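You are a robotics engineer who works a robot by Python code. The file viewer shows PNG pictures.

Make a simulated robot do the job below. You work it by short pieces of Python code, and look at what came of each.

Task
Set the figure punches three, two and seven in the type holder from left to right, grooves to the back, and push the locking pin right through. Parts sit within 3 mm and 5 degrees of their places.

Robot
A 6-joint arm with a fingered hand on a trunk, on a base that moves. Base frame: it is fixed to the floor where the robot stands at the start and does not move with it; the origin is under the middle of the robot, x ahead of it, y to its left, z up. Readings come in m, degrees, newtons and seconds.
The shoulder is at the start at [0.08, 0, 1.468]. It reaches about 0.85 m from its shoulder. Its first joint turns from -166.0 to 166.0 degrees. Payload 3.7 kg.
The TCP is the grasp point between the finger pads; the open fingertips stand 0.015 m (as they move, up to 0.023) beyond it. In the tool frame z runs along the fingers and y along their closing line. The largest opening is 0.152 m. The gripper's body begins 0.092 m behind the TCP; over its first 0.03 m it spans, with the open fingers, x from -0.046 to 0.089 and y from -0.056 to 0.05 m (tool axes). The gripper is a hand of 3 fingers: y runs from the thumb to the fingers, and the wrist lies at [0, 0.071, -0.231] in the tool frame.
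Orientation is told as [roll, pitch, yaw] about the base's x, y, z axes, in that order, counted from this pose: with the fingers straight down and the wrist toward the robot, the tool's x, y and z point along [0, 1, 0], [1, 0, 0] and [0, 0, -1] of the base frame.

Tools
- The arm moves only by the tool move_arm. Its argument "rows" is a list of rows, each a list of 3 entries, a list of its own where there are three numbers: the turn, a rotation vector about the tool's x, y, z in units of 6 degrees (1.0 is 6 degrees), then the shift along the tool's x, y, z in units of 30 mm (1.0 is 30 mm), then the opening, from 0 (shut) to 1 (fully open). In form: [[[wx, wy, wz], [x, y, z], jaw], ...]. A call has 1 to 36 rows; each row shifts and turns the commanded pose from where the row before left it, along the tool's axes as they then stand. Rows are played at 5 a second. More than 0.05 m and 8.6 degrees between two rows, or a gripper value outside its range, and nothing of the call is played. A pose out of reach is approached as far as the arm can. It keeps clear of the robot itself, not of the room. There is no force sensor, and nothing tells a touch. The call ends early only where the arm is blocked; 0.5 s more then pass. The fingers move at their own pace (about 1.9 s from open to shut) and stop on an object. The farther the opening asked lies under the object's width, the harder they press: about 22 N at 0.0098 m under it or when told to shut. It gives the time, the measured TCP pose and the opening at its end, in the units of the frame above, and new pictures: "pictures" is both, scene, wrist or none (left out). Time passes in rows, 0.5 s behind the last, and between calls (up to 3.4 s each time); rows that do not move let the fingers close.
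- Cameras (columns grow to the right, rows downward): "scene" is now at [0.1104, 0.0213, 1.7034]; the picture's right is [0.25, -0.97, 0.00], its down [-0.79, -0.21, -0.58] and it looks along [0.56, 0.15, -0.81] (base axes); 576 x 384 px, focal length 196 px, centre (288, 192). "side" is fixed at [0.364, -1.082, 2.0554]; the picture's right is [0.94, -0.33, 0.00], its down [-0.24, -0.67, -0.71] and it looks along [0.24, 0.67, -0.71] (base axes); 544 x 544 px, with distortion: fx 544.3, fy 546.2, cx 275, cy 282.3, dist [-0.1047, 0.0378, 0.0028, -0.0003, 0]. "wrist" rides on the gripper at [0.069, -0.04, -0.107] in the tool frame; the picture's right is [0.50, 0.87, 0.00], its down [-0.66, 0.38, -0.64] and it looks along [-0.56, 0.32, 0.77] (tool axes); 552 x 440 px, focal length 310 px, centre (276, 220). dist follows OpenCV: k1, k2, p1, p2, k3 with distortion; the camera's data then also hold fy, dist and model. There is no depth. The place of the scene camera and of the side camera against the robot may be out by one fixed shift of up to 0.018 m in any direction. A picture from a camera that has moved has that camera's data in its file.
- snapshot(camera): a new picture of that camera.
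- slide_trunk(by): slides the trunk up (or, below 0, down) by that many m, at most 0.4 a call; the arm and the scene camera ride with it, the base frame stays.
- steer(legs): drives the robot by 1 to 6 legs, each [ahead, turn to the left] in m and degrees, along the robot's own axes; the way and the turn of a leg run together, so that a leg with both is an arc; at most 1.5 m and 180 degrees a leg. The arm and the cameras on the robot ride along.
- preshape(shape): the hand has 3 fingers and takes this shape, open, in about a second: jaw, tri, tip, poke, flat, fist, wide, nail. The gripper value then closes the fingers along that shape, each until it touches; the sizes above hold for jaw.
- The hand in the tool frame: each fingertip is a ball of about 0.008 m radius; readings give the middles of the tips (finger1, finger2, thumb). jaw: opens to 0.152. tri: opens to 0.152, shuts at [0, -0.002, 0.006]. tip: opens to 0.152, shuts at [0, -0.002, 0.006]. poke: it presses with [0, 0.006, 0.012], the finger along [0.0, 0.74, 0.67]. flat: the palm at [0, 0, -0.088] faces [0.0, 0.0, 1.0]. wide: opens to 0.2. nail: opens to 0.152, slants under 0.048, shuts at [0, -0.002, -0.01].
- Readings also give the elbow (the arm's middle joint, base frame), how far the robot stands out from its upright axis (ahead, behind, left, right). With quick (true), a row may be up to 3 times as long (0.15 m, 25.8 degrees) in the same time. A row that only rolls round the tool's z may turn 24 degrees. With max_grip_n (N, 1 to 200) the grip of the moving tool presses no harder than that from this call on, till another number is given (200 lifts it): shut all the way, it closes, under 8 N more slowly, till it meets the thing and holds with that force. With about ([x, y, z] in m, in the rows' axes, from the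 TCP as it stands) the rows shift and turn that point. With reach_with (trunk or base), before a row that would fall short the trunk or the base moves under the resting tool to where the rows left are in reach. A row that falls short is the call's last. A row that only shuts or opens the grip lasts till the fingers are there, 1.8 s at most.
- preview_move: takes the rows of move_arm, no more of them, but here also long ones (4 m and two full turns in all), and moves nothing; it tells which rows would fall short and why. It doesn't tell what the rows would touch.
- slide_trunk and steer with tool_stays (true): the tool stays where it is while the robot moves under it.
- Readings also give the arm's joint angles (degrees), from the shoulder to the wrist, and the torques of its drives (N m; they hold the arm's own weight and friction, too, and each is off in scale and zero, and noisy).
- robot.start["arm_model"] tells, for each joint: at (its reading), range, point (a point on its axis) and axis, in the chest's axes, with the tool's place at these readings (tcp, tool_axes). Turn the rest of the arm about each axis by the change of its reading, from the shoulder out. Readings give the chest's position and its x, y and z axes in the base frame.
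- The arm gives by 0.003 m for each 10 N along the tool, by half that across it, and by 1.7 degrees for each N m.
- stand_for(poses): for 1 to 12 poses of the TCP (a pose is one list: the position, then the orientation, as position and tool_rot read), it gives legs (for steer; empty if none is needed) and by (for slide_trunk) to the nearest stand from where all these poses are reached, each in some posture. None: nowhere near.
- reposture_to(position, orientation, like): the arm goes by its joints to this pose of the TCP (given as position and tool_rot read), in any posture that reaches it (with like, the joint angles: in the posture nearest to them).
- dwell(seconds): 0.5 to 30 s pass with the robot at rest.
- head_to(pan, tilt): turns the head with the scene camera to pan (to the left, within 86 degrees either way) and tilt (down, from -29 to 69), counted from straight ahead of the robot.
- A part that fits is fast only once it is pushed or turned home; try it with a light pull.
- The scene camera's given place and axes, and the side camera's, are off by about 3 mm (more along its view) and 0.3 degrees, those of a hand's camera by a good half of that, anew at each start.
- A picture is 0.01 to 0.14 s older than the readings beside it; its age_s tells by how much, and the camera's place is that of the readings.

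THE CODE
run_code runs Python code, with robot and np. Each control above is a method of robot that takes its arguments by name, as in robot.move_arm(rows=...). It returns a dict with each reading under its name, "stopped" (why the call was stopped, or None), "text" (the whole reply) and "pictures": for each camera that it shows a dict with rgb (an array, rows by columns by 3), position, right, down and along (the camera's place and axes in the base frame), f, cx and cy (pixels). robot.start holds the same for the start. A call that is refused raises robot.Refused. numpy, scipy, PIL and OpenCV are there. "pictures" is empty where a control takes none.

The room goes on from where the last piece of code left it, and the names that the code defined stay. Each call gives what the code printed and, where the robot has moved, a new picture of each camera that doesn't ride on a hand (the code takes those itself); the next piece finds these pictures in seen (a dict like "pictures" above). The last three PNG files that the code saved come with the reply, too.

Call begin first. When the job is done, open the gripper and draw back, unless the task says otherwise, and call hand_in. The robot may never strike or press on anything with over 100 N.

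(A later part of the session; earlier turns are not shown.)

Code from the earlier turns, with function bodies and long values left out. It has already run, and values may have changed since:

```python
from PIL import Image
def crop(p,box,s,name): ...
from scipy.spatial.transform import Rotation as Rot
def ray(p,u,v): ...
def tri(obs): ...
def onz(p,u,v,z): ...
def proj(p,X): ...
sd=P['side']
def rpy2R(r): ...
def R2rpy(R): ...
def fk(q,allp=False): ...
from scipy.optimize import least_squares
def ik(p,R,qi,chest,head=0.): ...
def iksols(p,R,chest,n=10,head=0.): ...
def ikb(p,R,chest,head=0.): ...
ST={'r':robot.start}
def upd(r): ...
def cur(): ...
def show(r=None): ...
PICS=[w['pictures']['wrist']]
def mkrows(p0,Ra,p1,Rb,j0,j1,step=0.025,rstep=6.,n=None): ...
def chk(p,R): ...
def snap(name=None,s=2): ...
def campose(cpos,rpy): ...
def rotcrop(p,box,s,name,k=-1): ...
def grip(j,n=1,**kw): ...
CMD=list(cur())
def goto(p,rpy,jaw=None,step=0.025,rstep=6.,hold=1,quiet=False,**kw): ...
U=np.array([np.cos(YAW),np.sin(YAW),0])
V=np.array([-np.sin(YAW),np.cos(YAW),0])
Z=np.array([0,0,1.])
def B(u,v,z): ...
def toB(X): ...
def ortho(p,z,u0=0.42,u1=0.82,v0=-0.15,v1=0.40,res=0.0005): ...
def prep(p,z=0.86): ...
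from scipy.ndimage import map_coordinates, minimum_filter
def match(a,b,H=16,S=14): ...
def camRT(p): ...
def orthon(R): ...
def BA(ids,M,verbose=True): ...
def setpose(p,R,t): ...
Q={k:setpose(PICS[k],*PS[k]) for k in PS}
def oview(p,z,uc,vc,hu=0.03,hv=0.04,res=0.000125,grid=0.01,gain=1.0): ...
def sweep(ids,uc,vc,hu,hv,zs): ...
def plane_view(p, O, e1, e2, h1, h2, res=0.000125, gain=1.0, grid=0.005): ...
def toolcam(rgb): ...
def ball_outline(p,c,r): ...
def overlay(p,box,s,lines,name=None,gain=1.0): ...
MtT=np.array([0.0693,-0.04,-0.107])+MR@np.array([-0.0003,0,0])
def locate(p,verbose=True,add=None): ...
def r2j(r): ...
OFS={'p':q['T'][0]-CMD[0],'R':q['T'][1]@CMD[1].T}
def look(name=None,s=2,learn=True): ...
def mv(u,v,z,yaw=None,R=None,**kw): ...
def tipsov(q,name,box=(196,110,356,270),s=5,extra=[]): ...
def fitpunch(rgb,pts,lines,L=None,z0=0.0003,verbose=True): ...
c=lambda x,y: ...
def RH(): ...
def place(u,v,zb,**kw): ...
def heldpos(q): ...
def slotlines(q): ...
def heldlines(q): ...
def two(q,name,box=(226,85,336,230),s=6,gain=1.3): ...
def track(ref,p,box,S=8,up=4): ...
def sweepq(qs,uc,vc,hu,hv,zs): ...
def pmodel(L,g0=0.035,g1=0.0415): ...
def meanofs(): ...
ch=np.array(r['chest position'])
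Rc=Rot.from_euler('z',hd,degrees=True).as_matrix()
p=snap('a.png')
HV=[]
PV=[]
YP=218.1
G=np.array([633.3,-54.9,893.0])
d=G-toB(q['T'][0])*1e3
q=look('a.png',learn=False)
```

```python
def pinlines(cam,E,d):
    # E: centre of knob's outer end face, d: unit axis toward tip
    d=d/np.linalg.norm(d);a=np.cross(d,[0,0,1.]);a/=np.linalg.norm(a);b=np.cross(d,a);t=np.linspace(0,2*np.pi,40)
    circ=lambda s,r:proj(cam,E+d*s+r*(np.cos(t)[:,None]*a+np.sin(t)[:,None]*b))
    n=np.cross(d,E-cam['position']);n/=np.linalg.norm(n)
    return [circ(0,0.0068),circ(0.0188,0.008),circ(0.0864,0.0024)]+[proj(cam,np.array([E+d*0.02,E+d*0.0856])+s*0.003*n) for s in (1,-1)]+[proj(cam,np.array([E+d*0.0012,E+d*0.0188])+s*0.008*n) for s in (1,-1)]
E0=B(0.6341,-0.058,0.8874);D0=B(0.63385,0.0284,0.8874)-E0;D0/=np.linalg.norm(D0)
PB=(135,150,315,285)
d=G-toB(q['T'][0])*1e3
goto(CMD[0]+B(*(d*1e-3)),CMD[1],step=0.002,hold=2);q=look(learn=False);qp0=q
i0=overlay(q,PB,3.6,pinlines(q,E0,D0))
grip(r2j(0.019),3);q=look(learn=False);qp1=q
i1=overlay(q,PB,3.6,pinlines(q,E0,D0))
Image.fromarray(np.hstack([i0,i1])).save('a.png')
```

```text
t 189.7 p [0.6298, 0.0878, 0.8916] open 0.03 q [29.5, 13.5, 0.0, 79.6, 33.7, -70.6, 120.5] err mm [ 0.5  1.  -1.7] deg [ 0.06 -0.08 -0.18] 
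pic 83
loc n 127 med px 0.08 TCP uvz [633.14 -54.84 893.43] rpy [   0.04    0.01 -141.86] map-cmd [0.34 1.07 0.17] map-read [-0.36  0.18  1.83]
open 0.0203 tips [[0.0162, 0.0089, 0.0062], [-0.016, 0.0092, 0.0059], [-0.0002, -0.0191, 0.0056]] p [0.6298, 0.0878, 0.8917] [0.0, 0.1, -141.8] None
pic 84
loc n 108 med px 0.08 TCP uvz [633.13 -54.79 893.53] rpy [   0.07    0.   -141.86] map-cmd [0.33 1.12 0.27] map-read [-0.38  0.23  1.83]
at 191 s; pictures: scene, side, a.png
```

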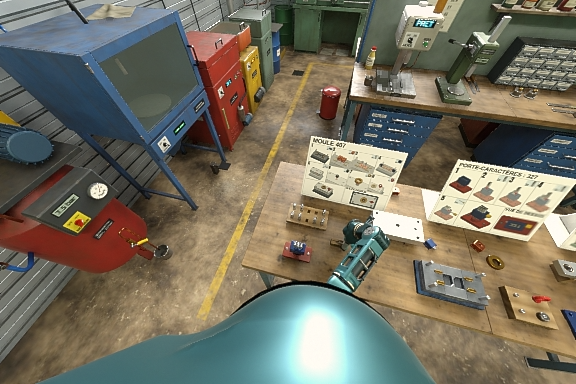

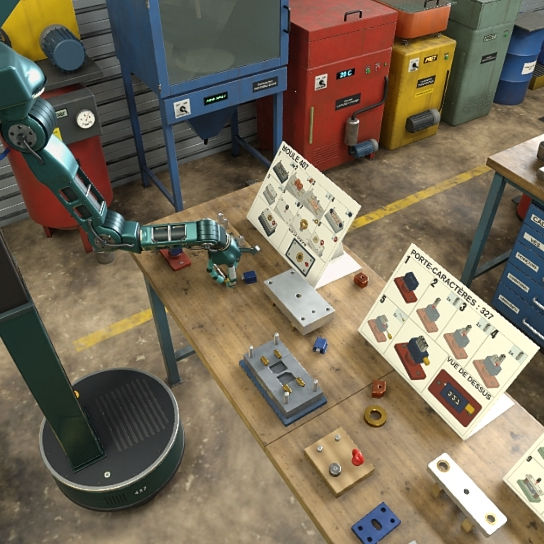

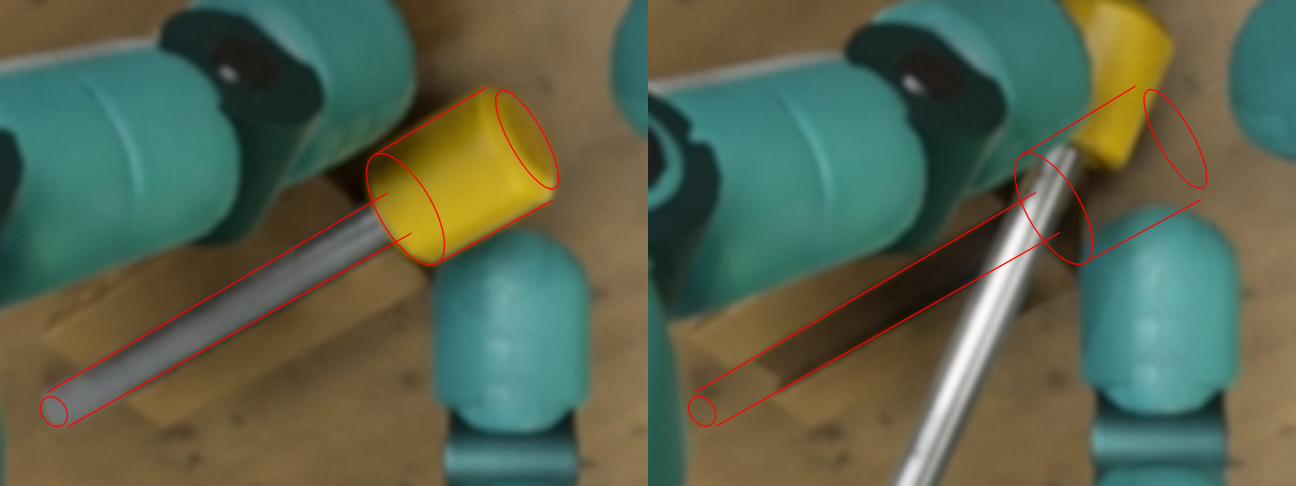

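```python
q=look('a.png',learn=False)
crop(seen['side'],(180,235,280,305),10,'b.png')
crop(seen['scene'],(300,205,390,275),10,'c.png')
print(track(qp1,q,(235,190,260,240)))
```

```text
pic 85
loc n 110 med px 0.07 TCP uvz [633.12 -54.83 893.55] rpy [   0.05    0.02 -141.87] map-cmd [0.32 1.08 0.28] map-read [-0.38  0.19  1.85]
(np.float64(0.0), np.float64(0.0), 1.0)
at 191 s; pictures: a.png, b.png, c.png
```

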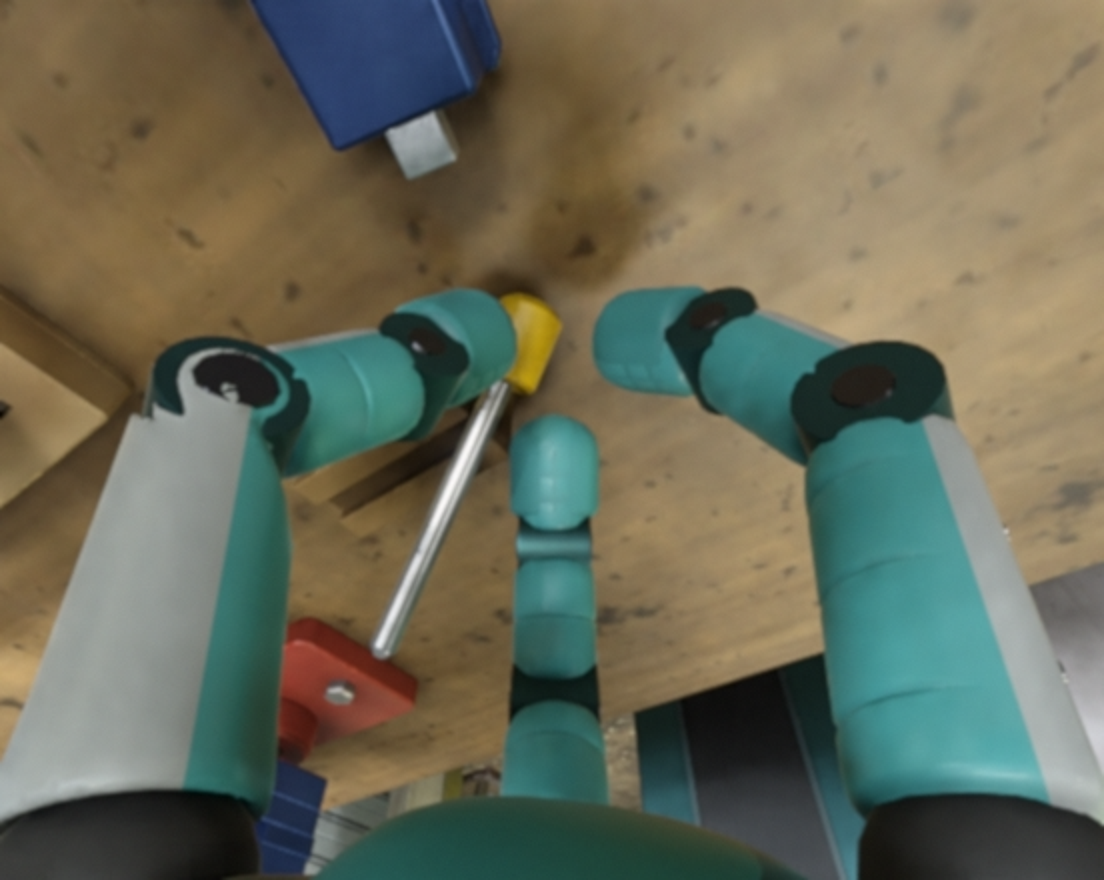

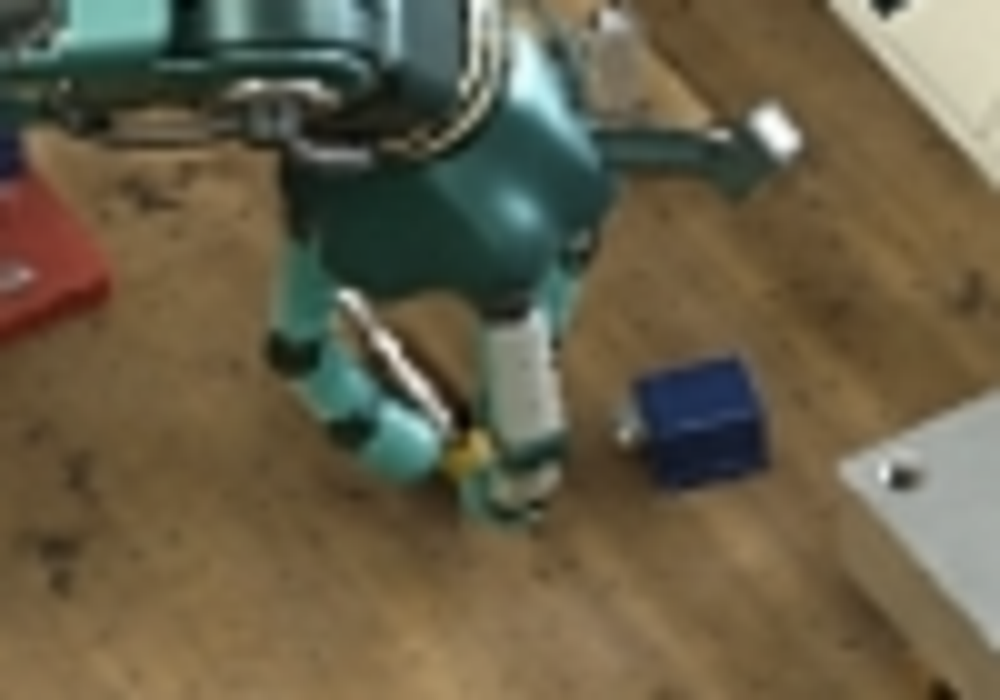

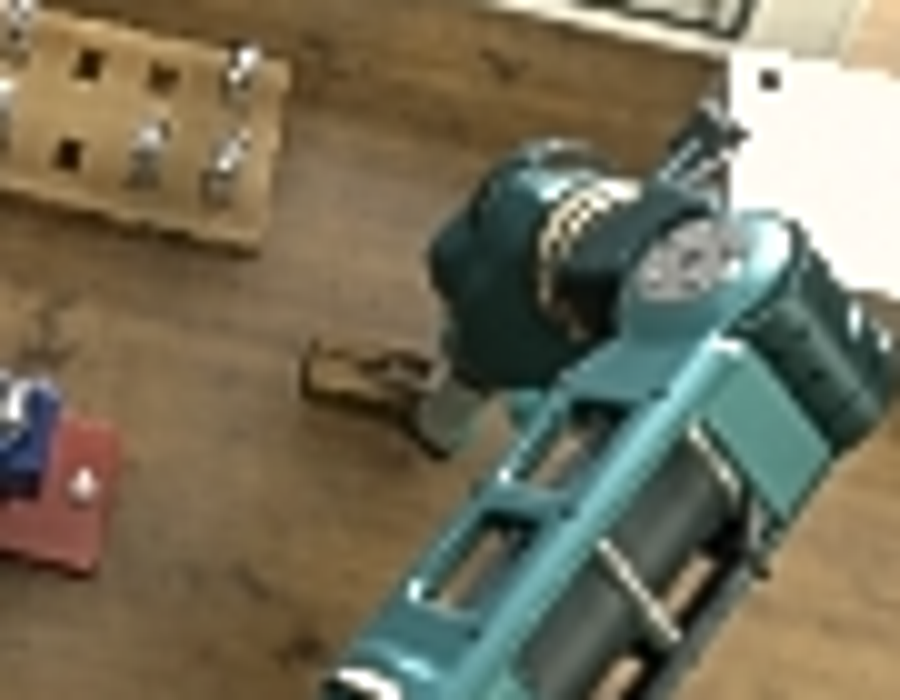

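```python
def onu(p,x,y,u):
    o,d=ray(p,x,y);return o+d*(u-o@U)/(d@U)
A=onu(q,381/2,650/2,0.634);Bs=onu(q,503/2,383/2,0.634)
print(toB(A),toB(Bs),np.linalg.norm(A-Bs))
d=(A-Bs)/np.linalg.norm(A-Bs);print('elev',np.degrees(np.arcsin(d[2])));E=A-d*0.0855;print(toB(E))
ss=seen['side'];print(proj(ss,[A,E]),proj(sd,[E0+D0*0.0864,E0+D0*0.01]))
overlay(q,(165,130,315,340),4.5,pinlines(q,E,d),'a.png');
```

```text
[ 0.634  -0.0176  0.9399] [ 0.634  -0.0402  0.875 ] 0.06867702575691029
elev 70.7935364352809
[ 0.634  -0.0458  0.8591]
[[222.7791 257.363 ]
 [228.8213 281.7418]] [[216.91   261.3794]
 [228.6452 275.6381]]
at 191 s; pictures: a.png
```

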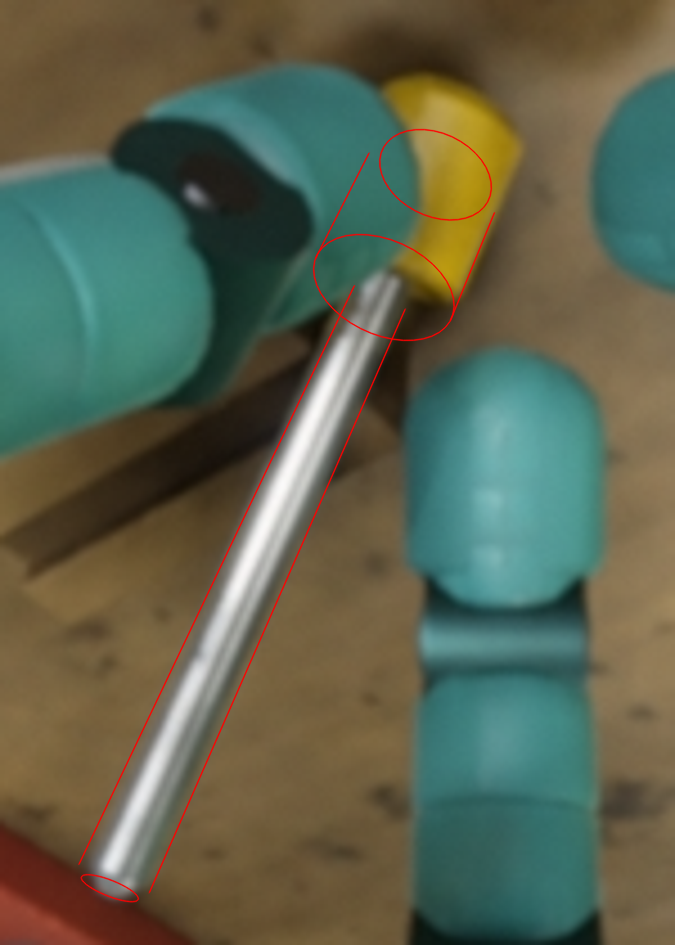

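```python
SO=np.array([2.75,-3.5])
A,e=tri([(q,381/2,652/2),(ss,*(np.array([214.4,264.4])+SO))]);print(toB(A),e)
A2,e=tri([(q,529/2,345/2),(ss,*(np.array([226.7,280.6])+SO))]);print(toB(A2),e,np.linalg.norm(A-A2))
c2=lambda x,y:np.array([165+x/4.5,130+y/4.5])
def f(y):
    E=y[:3];d=y[3:]/np.linalg.norm(y[3:]);r=[]
    r+=list((proj(q,E+d*0.0856)[0]-c2(115,875))/0.7)
    r+=list((proj(ss,E+d*0.086)[0]-SO-[214.4,264.4])/0.4)
    r+=list((proj(ss,E+d*0.02)[0]-SO-[225.2,278.6])/1.0)
    a,b=proj(q,np.array([E+d*0.02,E+d*0.08]));t=(b-a)/np.linalg.norm(b-a);uv=c2(368,310);r.append((t[0]*(uv[1]-a[1])-t[1]*(uv[0]-a[0]))/0.4)
    n=np.cross(d,E-q['position']);n/=np.linalg.norm(n)
    if (proj(q,E+n*0.008)[0,0]<proj(q,E)[0,0]): n=-n
    r+=list((proj(q,E+d*0.001+n*0.008)[0]-c2(521,146))/0.7);r+=list((proj(q,E+d*0.019+n*0.008)[0]-c2(455,302))/0.7)
    r.append((np.linalg.norm(y[3:])-1)*100);return np.array(r)
s=least_squares(f,np.r_[A2,(A-A2)/np.linalg.norm(A-A2)]);E=s.x[:3];d=s.x[3:]/np.linalg.norm(s.x[3:])
print('E',toB(E),'d',toB(d),'tip',toB(E+d*0.0864),np.round(s.fun,1),'elev',np.degrees(np.arcsin(d[2])))
overlay(q,(165,130,315,340),4.5,pinlines(q,E,d),'a.png')
Tp,TR=q['T'];print([toB(Tp+TR@np.array(t)) for t in ST['r']['fingertips']])
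```

```text
[ 0.6202 -0.0033  0.9255] [0.0035, 0.0035]
[ 0.6382 -0.0498  0.8776] [0.0032, 0.0032] 0.06912835509123293
E [ 0.6417 -0.0547  0.8644] d [-0.2559  0.642   0.7227] tip [0.6196 0.0008 0.9268] [ 0.4 -0.4 -2.5 -5.   0.6  1.  -0.1 -0.1  1.   0.5 -1.7  0. ] elev 46.28127831999979
[array([ 0.632 , -0.0733,  0.8874]), array([ 0.618 , -0.0443,  0.8876]), array([ 0.6503, -0.0465,  0.888 ])]
at 191 s; pictures: a.png
```

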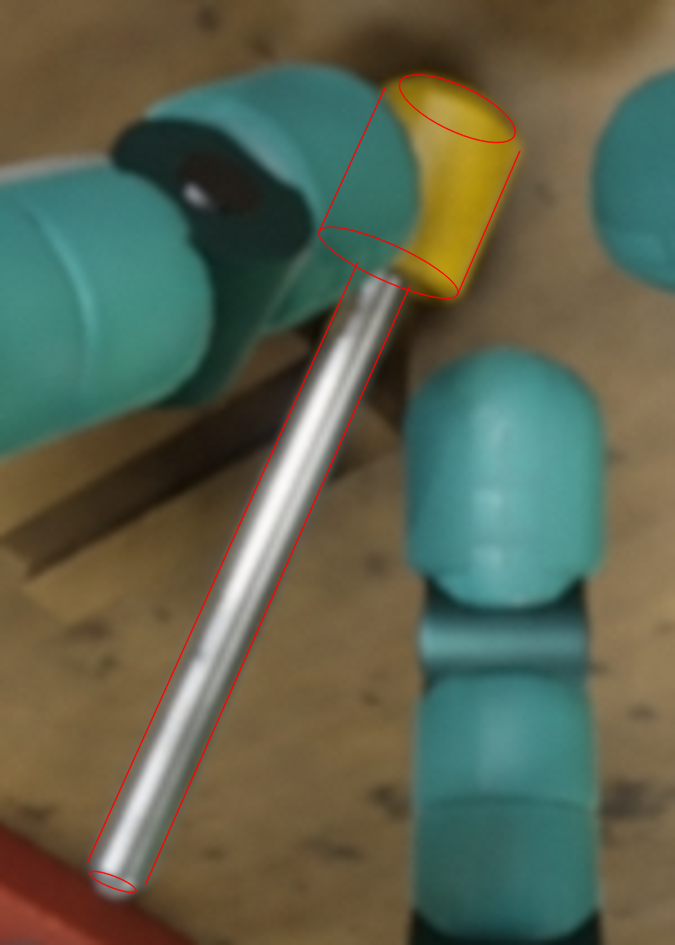

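```python
ims=[]
for k in range(2):
    goto(CMD[0]+[0,0,0.001],CMD[1],step=0.0005,hold=2);q=look(learn=False)
    ims.append(overlay(q,(135,120,315,340),3.4,pinlines(q,E,d)))
Image.fromarray(np.hstack(ims)).save('a.png')
```

```text
t 192.4 p [0.6295, 0.087, 0.8938] open 0.0205 q [29.5, 13.5, 0.0, 79.9, 33.7, -70.8, 120.7] err mm [ 0.2  0.2 -0.5] deg [ 0.06 -0.08 -0.18] 
pic 86
loc n 111 med px 0.09 TCP uvz [633.15 -54.81 894.46] rpy [   0.08   -0.   -141.86] map-cmd [0.35 1.1  0.2 ] map-read [0.12 0.92 0.66]
t 193.5 p [0.6295, 0.0864, 0.895] open 0.0205 q [29.7, 13.5, 0.0, 80.1, 33.7, -71.1, 120.6] err mm [ 0.2 -0.4 -0.3] deg [ 0.06 -0.08 -0.18] 
pic 87
loc n 112 med px 0.09 TCP uvz [632.42 -56.1  895.32] rpy [   0.06    0.02 -141.86] map-cmd [-0.38 -0.19  0.05] map-read [-0.48  0.21  0.32]
at 194 s; pictures: scene, side, a.png
```

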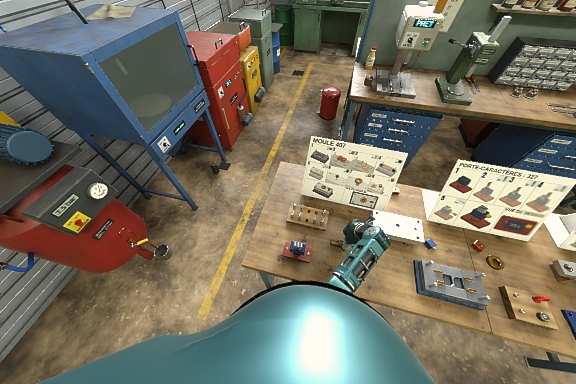

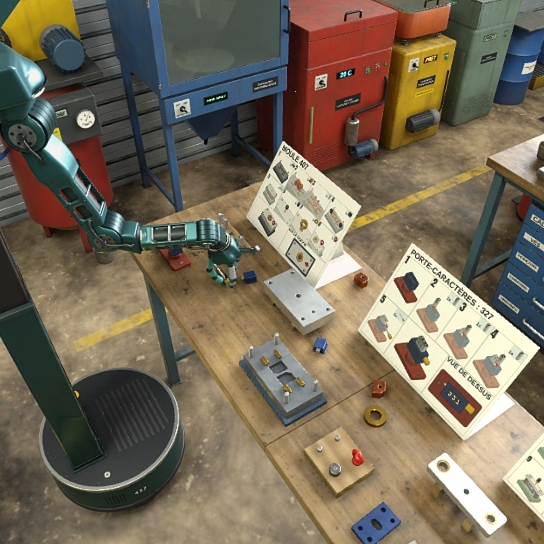

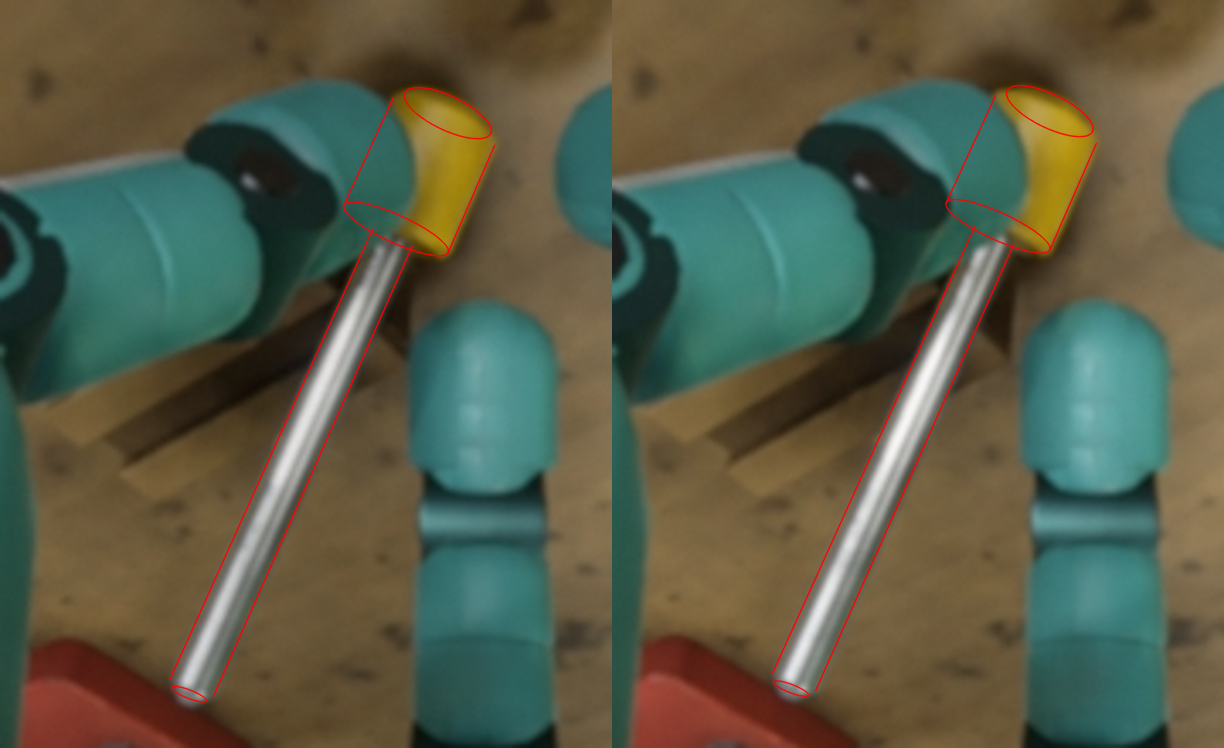

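```python
goto(CMD[0]+[0,0,0.006],CMD[1],step=0.001,hold=0)
goto(CMD[0]+[0,0,0.06],CMD[1],step=0.005,hold=1)
goto(CMD[0],CMD[1],jaw=1.0,hold=6)
PV=[look(learn=False)]
for pp in [(590,-30,965),(670,-45,965)]:
    mv(*pp,yaw=YP,hold=2,step=0.015);PV.append(look(learn=False))
ims=[]
for q in PV:
    cc=proj(q,E+d*0.043)[0].astype(int);ims.append(overlay(q,(cc[0]-60,cc[1]-100,cc[0]+60,cc[1]+100),3.6,pinlines(q,E,d)));print(cc)
Image.fromarray(np.hstack(ims)).save('a.png')
```

```text
t 195.3 p [0.6298, 0.0879, 0.9019] open 0.0205 q [29.5, 13.3, 0.0, 81.8, 33.4, -72.3, 121.6] err mm [0.5 1.1 0.6] deg [ 0.06 -0.08 -0.18] 
t 198.2 p [0.629, 0.087, 0.961] open 0.0205 q [29.5, 14.0, 0.0, 93.7, 31.9, -82.9, 128.5] err mm [-0.3  0.2 -0.3] deg [ 0.06 -0.08 -0.18] 
t 201.4 p [0.6291, 0.087, 0.9608] open 0.1518 q [29.5, 14.0, 0.0, 93.6, 31.9, -82.8, 128.5] err mm [-0.2  0.2 -0.5] deg [ 0.06 -0.08 -0.18] 
pic 88
loc n 304 med px 0.05 TCP uvz [632.4  -55.16 960.5 ] rpy [   0.03    0.04 -141.89] map-cmd [-0.41  0.75 -0.76] map-read [-0.25  0.48 -0.3 ]
t 202.8 p [0.5821, 0.1036, 0.9644] open 0.1518 q [29.2, 6.0, 0.0, 105.4, 31.5, -85.8, 130.7] err mm [ 0.2  1.5 -0.5] deg [-0.02 -0.14 -0.18] 
pic 89
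loc n 358 med px 0.05 TCP uvz [590.56 -29.27 964.37] rpy [   0.08    0.05 -141.87] map-cmd [ 0.56  1.13 -0.53] map-read [ 0.02 -0.3  -0.03]
t 204.6 p [0.6644, 0.1055, 0.9652] open 0.1518 q [25.7, 19.1, 0.0, 87.2, 30.4, -79.8, 130.9] err mm [1.2 0.2 0.3] deg [ 0.    0.   -0.18] 
pic 90
loc n 313 med px 0.06 TCP uvz [669.82 -45.38 965.8 ] rpy [   0.02   -0.   -141.88] map-cmd [-0.18  0.02  0.9 ] map-read [-1.37  0.11  0.6 ]
[241 161]
[230  76]
[287 190]
at 205 s; pictures: scene, side, a.png
```

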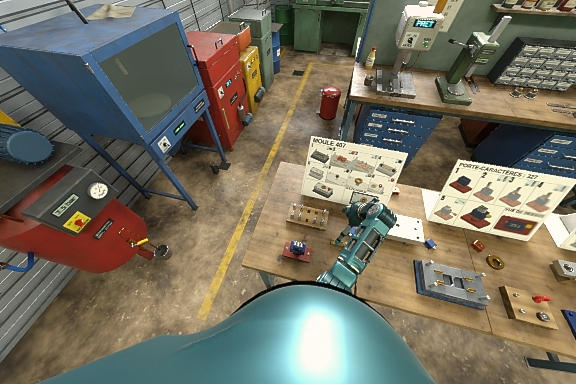

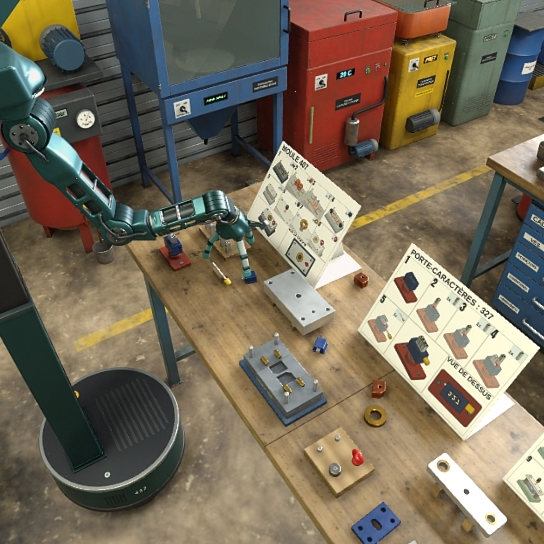

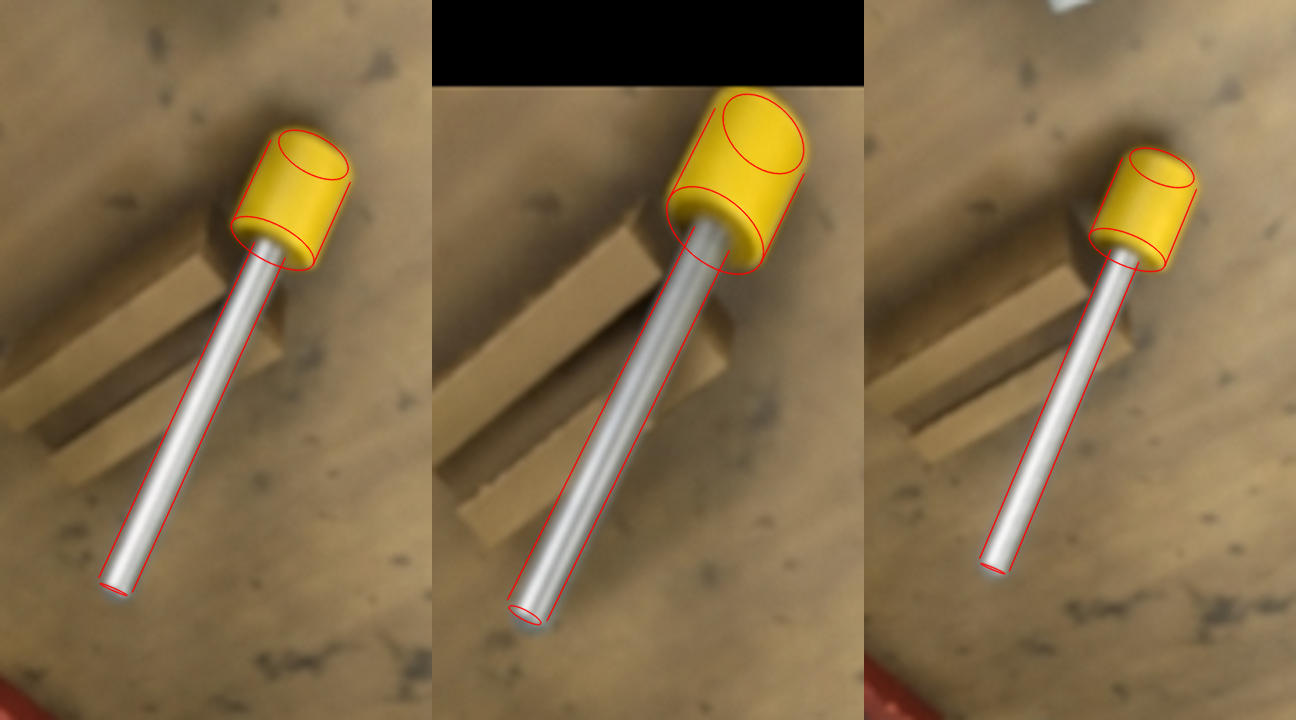

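```python
LP=0.0864
def pin_edges(cam,E,d,srange=(0.026,0.083),knob=True,W=3.0):
    rgb=np.asarray(cam['rgb']).astype(float);out=[]
    tot=rgb.sum(2)+20
    yel=(rgb[...,0]+rgb[...,1]-2*rgb[...,2])
    def samp(a,xy): return map_coordinates(a,[xy[:,1]-0.5,xy[:,0]-0.5],order=3,mode='nearest')
    items=[]
    for sg in (1,-1):
        items+=[(s,0.003,sg,0) for s in np.arange(*srange,0.002)]
        if knob: items+=[(s,0.008,sg,1) for s in np.arange(0.003,0.018,0.0015)]
    t=np.arange(-W,W+.01,0.25)
    for it in items:
        x,nn=sil(cam,E,d,*it[:3]);xy=x+t[:,None]*nn
        if not(3<x[0]<549 and 3<x[1]<437): continue
        if it[3]: g=np.gradient(samp(yel,xy))*-1
        else:
            ch=np.stack([samp(rgb[...,k],xy) for k in range(3)],1);g=np.abs(np.gradient(ch[:,0]-ch[:,2]))
        k=g.argmax()
        if 0<k<len(t)-1 and g[k]>1.2:
            w=np.maximum(g-0.6*g[k],0);out.append((it,x+nn*(w@t)/w.sum()))
    return out
def sil(cam,E,d,s,r,sg):
    c0=E+d*s;v=c0-cam['position'];v=v-d*(v@d);L=np.linalg.norm(v);v/=L;n=np.cross(d,v)*sg
    x=proj(cam,c0+r*(n*np.sqrt(1-r*r/L/L)-v*r/L))[0];a=proj(cam,np.array([c0,c0+d*0.001]));tt=(a[1]-a[0]);tt/=np.linalg.norm(tt)
    nn=np.array([-tt[1],tt[0]]);nn*=np.sign(nn@(x-a[0]));return x,nn
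def fitpin(cams,E,d,extra=None,**kw):
    for itn in range(3):
        ed=[pin_edges(cm,E,d,W=3.0 if itn==0 else 2.0,**kw) for cm in cams]
        def f(y):
            dd=y[3:]/np.linalg.norm(y[3:]);r=[]
            for cm,e in zip(cams,ed):
                for it,x in e:
                    x0,nn=sil(cm,y[:3],dd,*it[:3]);r.append((x-x0)@nn/0.4)
            r=np.array(r);r=np.sign(r)*np.sqrt(2*np.log1p(r*r/2))
            return np.r_[r,(np.linalg.norm(y[3:])-1)*100,extra(y[:3],dd) if extra else []]
        s=least_squares(f,np.r_[E,d],x_scale=[1e-3]*3+[1e-2]*3);E=s.x[:3];d=s.x[3:]/np.linalg.norm(s.x[3:])
    print('n',[len(e) for e in ed],'rms',np.round(np.sqrt(np.mean(s.fun**2)),2));return E,d
tips=[np.array([241-60+115/3.6,161-100+597/3.6]),np.array([230-60+(526-432)/3.6,76-100+625/3.6]),np.array([287-60+(992-864)/3.6,190-100+576/3.6])]
ex=lambda E,d:np.concatenate([(proj(q,E+d*0.0868)[0]-t)/1.0 for q,t in zip(PV,tips)])
E1,d1=fitpin(PV,E,d,ex)
print('E',toB(E1)*1e3,'d',toB(d1),'elev',np.degrees(np.arcsin(d1[2])),'az',np.degrees(np.arctan2(d1[1],d1[0])),'rim z',E1[2]-0.0073*np.sqrt(1-d1[2]**2))
ims=[]
for q in PV:
    cc=proj(q,E+d*0.043)[0].astype(int);ims.append(overlay(q,(cc[0]-60,cc[1]-100,cc[0]+60,cc[1]+100),3.6,pinlines(q,E1,d1)))
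Image.fromarray(np.hstack(ims)).save('a.png')
az=np.degrees(np.arctan2(d1[1],d1[0]));el=np.degrees(np.arcsin(d1[2]));yg=az-246+360
Rg=rpy2R([0,0,yg]);Pp=E1+d1*0.011;print('grasp',chk(Pp+[0,0,0.006],Rg))
Ri=Rot.from_rotvec(-U*np.radians(el)).as_matrix()@rpy2R([0,0,103.55-246+360]);print(toB(Ri@Rg.T@d1))
for roll in (0,15,-15):
  Rr=Rot.from_rotvec(V*np.radians(roll)).as_matrix()@Ri
  for p in [B(0.634,-0.05,0.897),B(0.561,0.03,0.934),B(0.561,0.09,0.934)]:
    qq,e=chk(p,Rr);T,pts=fk(qq,True);r=ST['r'];print(roll,qq,e,'elbow',toB(Rc@pts[3]+ch),'wrist',toB(Rc@pts[5]+ch))
```

```text
n [78, 74, 78] rms 0.7
E [642.8388 -55.819  866.5042] d [-0.2876  0.6728  0.6817] elev 42.97347697494884 az 126.04978324064037 rim z 0.8611630575797428
grasp (array([ 30.,  19.,   0.,  69.,  39., -80.,  99.]), np.float64(0.0))
[-0.0083  1.      0.    ]
0 [  3.   6.   0.  82. -23. -51. 148.] 0.0 elbow [0.3104 0.0959 1.1323] wrist [0.5705 0.0831 1.0881]
0 [-14.  -6.   0. 103. -30. -67. 160.] 0.0 elbow [0.2391 0.0991 1.125 ] wrist [0.4952 0.1638 1.1221]
0 [-26.  -2.   0.  99. -35. -73. 171.] 0.0 elbow [0.2607 0.1095 1.1258] wrist [0.4976 0.226  1.1229]
15 [  2.  15.   0.  72. -20. -64. 142.] 0.0 elbow [0.3621 0.0955 1.1475] wrist [0.6215 0.0873 1.0988]
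15 [-12.   3.   0.  96. -24. -81. 151.] 0.0 elbow [0.2916 0.1105 1.1291] wrist [0.5497 0.1662 1.1354]
15 [-22.   6.   0.  92. -26. -84. 161.] 0.0 elbow [0.3052 0.126  1.1323] wrist [0.5498 0.2257 1.1341]
-15 [  3.  -2.   0.  85. -31. -34. 160.] 0.0 elbow [0.2631 0.0982 1.1258] wrist [0.5183 0.0856 1.0591]
-15 [-15. -13.   0. 106. -39. -52. 172.] 0.0091 elbow [0.1988 0.0881 1.1276] wrist [0.4528 0.1571 1.1064]
-15 [-23. -10.   0. 107. -37. -61. 172.] 0.0378 elbow [0.2172 0.0896 1.1259] wrist [0.4599 0.1935 1.123 ]
at 205 s; pictures: a.png
```

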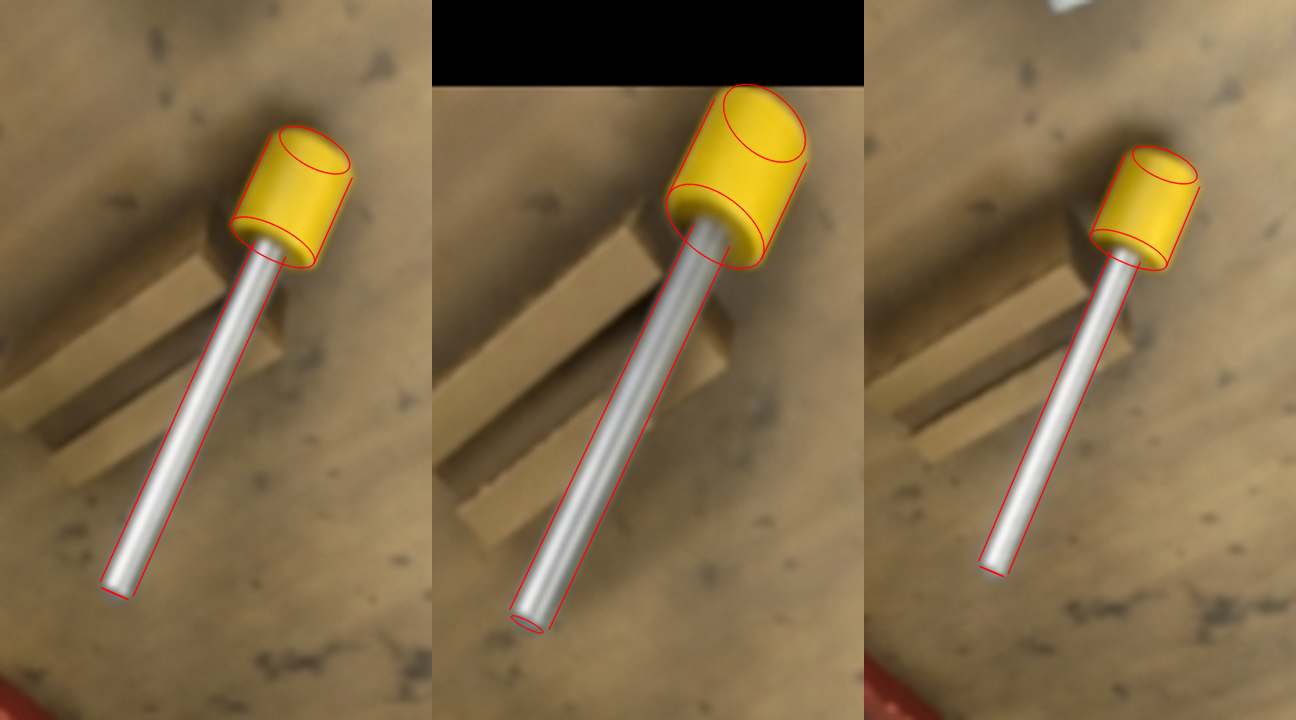

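```python
cam=toolcam(PICS[69]['rgb']);cam['position']=MtT;L=[]
for th in (-150,-153,-156):
    h=np.array([np.cos(np.radians(th)),np.sin(np.radians(th)),0]);dd=h*np.cos(np.radians(43))+np.array([0,0,-np.sin(np.radians(43))])
    Pt=h*0.0082+[0,0,0.006];L+=[proj(cam,np.array([Pt,Pt+dd*0.075])),ball_outline(cam,Pt+dd*0.075,0.003)]
overlay(cam,(100,130,330,380),3,L,'a.png')
for off in (0,3,5,6):
  for s_ in (0.011,0.012):
    Pp=E1+[0,0,0.0005]+d1*s_;h=np.r_[d1[:2],0]/np.linalg.norm(d1[:2]);lat=np.array([h[1],-h[0],0])
    a1,a2=np.radians(60+off),np.radians(60-off);rr=0.030/(np.sin(a1)+np.sin(a2));e=0.015-rr*np.sin(a1)
    C=Pp-h*rr*(np.cos(a1)+np.cos(a2))/2+lat*e
    f=h*np.cos(a1)+lat*np.sin(a1);cor=B(0.6458,-0.0343,C[2])-C
    print(off,s_,'C',toB(C)*1e3,'thumb: along',round(cor@f*1e3,1),'perp',round(np.cross(f,cor)[2]*1e3,1))
```

```text
0 0.011 C [643.0794 -56.3816 874.5025] thumb: along 19.3 perp 11.1
0 0.012 C [642.7918 -55.7089 875.1842] thumb: along 18.9 perp 10.4
3 0.011 C [642.6621 -56.5601 874.5025] thumb: along 19.1 perp 11.9
3 0.012 C [642.3744 -55.8873 875.1842] thumb: along 18.8 perp 11.2
5 0.011 C [642.3827 -56.6795 874.5025] thumb: along 19.0 perp 12.4
5 0.012 C [642.0951 -56.0068 875.1842] thumb: along 18.6 perp 11.7
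6 0.011 C [642.2425 -56.7395 874.5025] thumb: along 18.9 perp 12.7
6 0.012 C [641.9548 -56.0667 875.1842] thumb: along 18.6 perp 12.0
at 205 s; pictures: a.png
```

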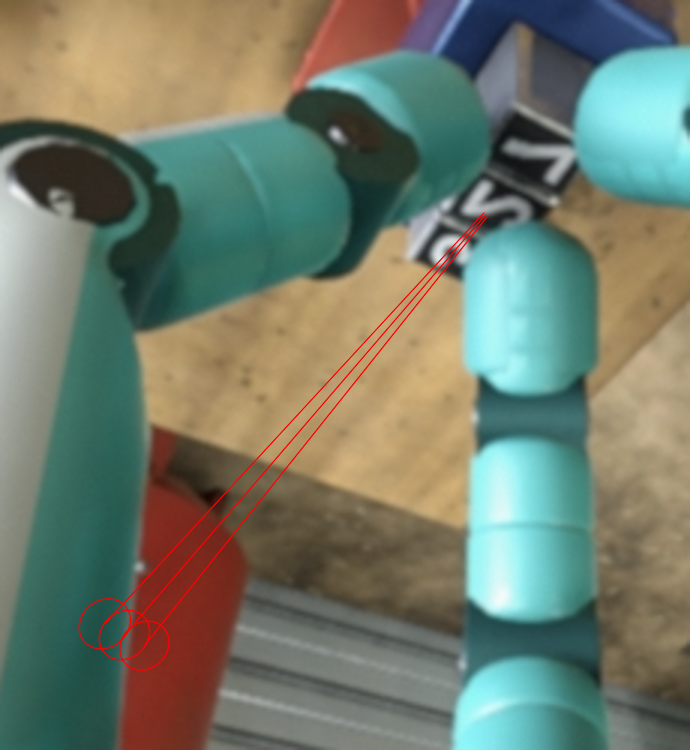

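```python
YG=241.05;G=np.array([642.2,-56.3,880.9]);E1c=E1+[0,0,0.0004]
OFS['p']=B(0.0,0.0005,0.0)
mv(G[0],G[1],965,yaw=YG,hold=0)
grip(r2j(0.0225),4);grip(r2j(0.0225),4)
mv(G[0],G[1],925,yaw=YG,step=0.008,hold=2);q=look(learn=False)
mv(G[0],G[1],897,yaw=YG,step=0.004,hold=2);q=look('b.png',learn=False)
overlay(q,(125,120,335,360),3.6,pinlines(q,E1c,d1),'a.png');print(ST['r']['fingertips'])
```

```text
t 205.8 p [0.6376, 0.0882, 0.9646] open 0.1518 q [30.7, 20.2, 0.0, 85.1, 39.4, -95.0, 108.2] err mm [-1.1  0.2 -0.4] deg [0.14 0.04 0.17] 
open 0.0283 tips [[0.0197, 0.0108, 0.0066], [-0.02, 0.0102, 0.0063], [-0.0002, -0.0229, 0.0064]] p [0.6382, 0.0886, 0.9645] [-0.2, 0.0, -118.6] None
open 0.0283 tips [[0.0197, 0.0108, 0.0066], [-0.02, 0.0102, 0.0063], [-0.0002, -0.0229, 0.0064]] p [0.6382, 0.0886, 0.9645] [-0.2, 0.0, -118.6] None
t 211.8 p [0.6397, 0.0877, 0.9235] open 0.0283 q [30.6, 20.0, 0.0, 76.7, 39.2, -88.3, 103.0] err mm [ 1.  -0.3 -1.5] deg [0.1  0.18 0.07] 
pic 91
loc n 167 med px 0.08 TCP uvz [642.67 -57.14 924.72] rpy [  -0.23   -0.01 -118.61] map-cmd [ 0.47 -0.34 -0.28] map-read [-0.46  0.19  1.22]
t 213.9 p [0.6395, 0.0883, 0.8979] open 0.0283 q [30.7, 20.2, 0.0, 70.5, 39.5, -83.6, 99.1] err mm [0.8 0.3 0.9] deg [0.1  0.18 0.07] 
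pic 92
loc n 117 med px 0.06 TCP uvz [641.78 -57.24 897.8 ] rpy [  -0.24    0.01 -118.62] map-cmd [-0.42 -0.44  0.8 ] map-read [-1.29 -0.55 -0.1 ]
[[0.0197, 0.0108, 0.0066], [-0.02, 0.0102, 0.0063], [-0.0002, -0.0229, 0.0064]]
at 214 s; pictures: scene, side, b.png, a.png
```

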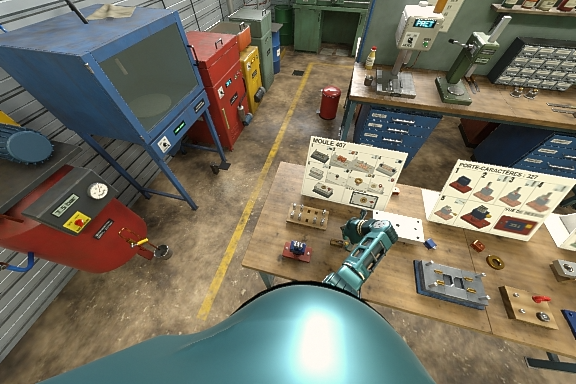

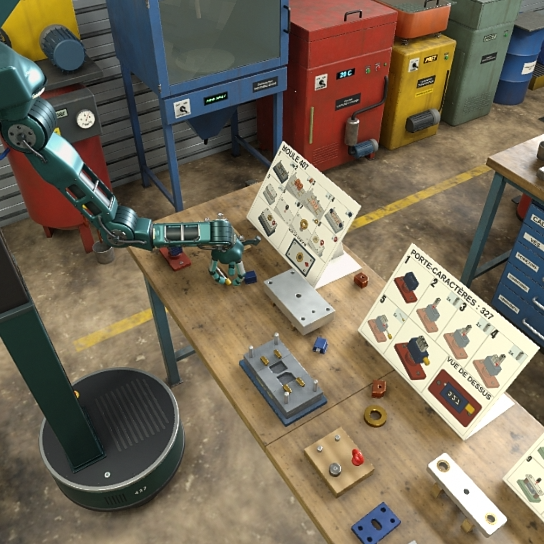

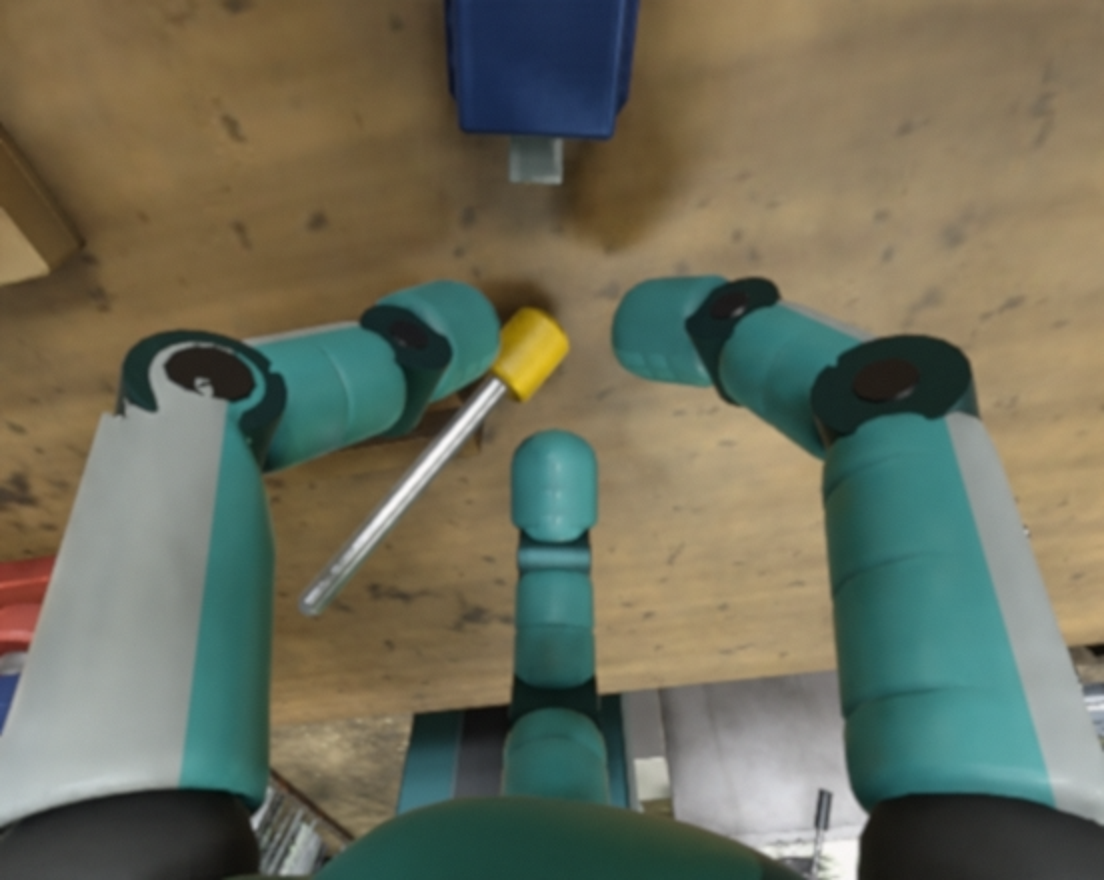

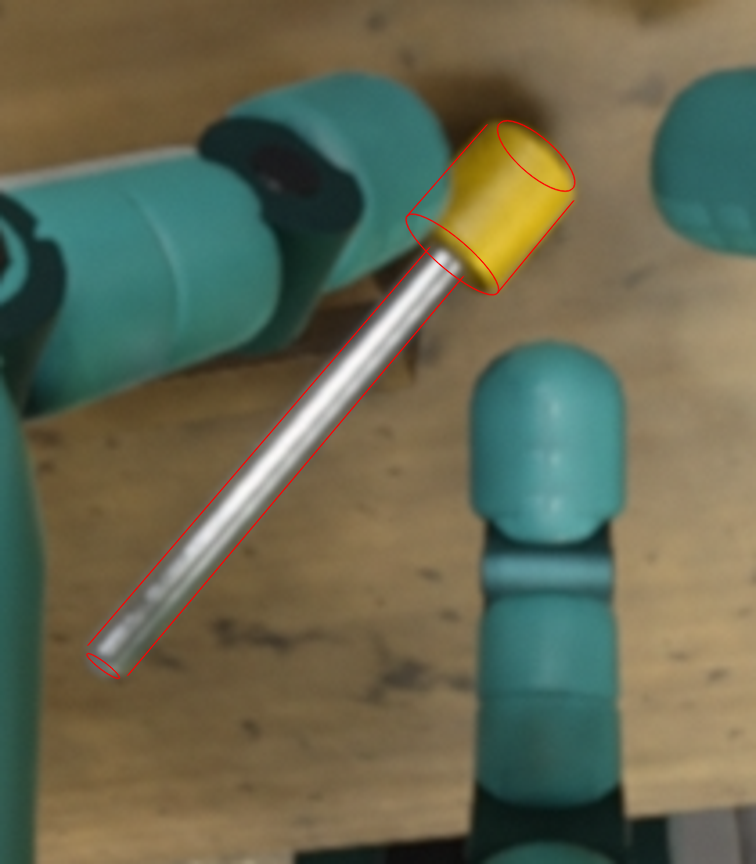

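```python
OFS['p']=B(0.0,-0.0001,0.0002);OFS['R']=np.eye(3)
mv(G[0],G[1],887,yaw=YG,step=0.002,hold=2);q=look(learn=False);i0=overlay(q,(125,120,335,370),3,pinlines(q,E1c,d1))
dlt=G-toB(q['T'][0])*1e3
goto(CMD[0]+B(dlt[0]*0.7e-3,dlt[1]*0.7e-3,dlt[2]*1e-3),CMD[1],step=0.0015,hold=2);q=look(learn=False);i1=overlay(q,(125,120,335,370),3,pinlines(q,E1c,d1))
Image.fromarray(np.hstack([i0,i1])).save('a.png');print(ST['r']['fingertips'],ST['r']['joint torques']);qg0=q
```

```text
t 215.6 p [0.6387, 0.0895, 0.8872] open 0.0283 q [30.6, 20.3, 0.0, 68.1, 39.6, -81.8, 97.7] err mm [0.2 0.9 0.4] deg [0.1  0.18 0.35] 
pic 93
loc n 134 med px 0.08 TCP uvz [641.5  -56.16 887.68] rpy [  -0.23   -0.1  -118.59] map-cmd [-0.7   0.04  0.88] map-read [-1.06 -0.81  0.48]
t 217.1 p [0.6392, 0.09, 0.8801] open 0.0283 q [30.4, 20.8, 0.0, 65.8, 39.8, -80.3, 96.6] err mm [0.2 1.4 0.1] deg [0.1  0.18 0.35] 
pic 94
loc n 115 med px 0.07 TCP uvz [642.65 -55.73 880.21] rpy [  -0.21   -0.03 -118.61] map-cmd [-0.04  0.57  0.19] map-read [-0.51 -0.76  0.11]
[[0.0197, 0.0108, 0.0066], [-0.02, 0.0102, 0.0063], [-0.0002, -0.0229, 0.0064]] [1.18, 14.27, 0.81, 10.6, 0.29, 0.44, 0.32]
at 217 s; pictures: scene, side, a.png
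```

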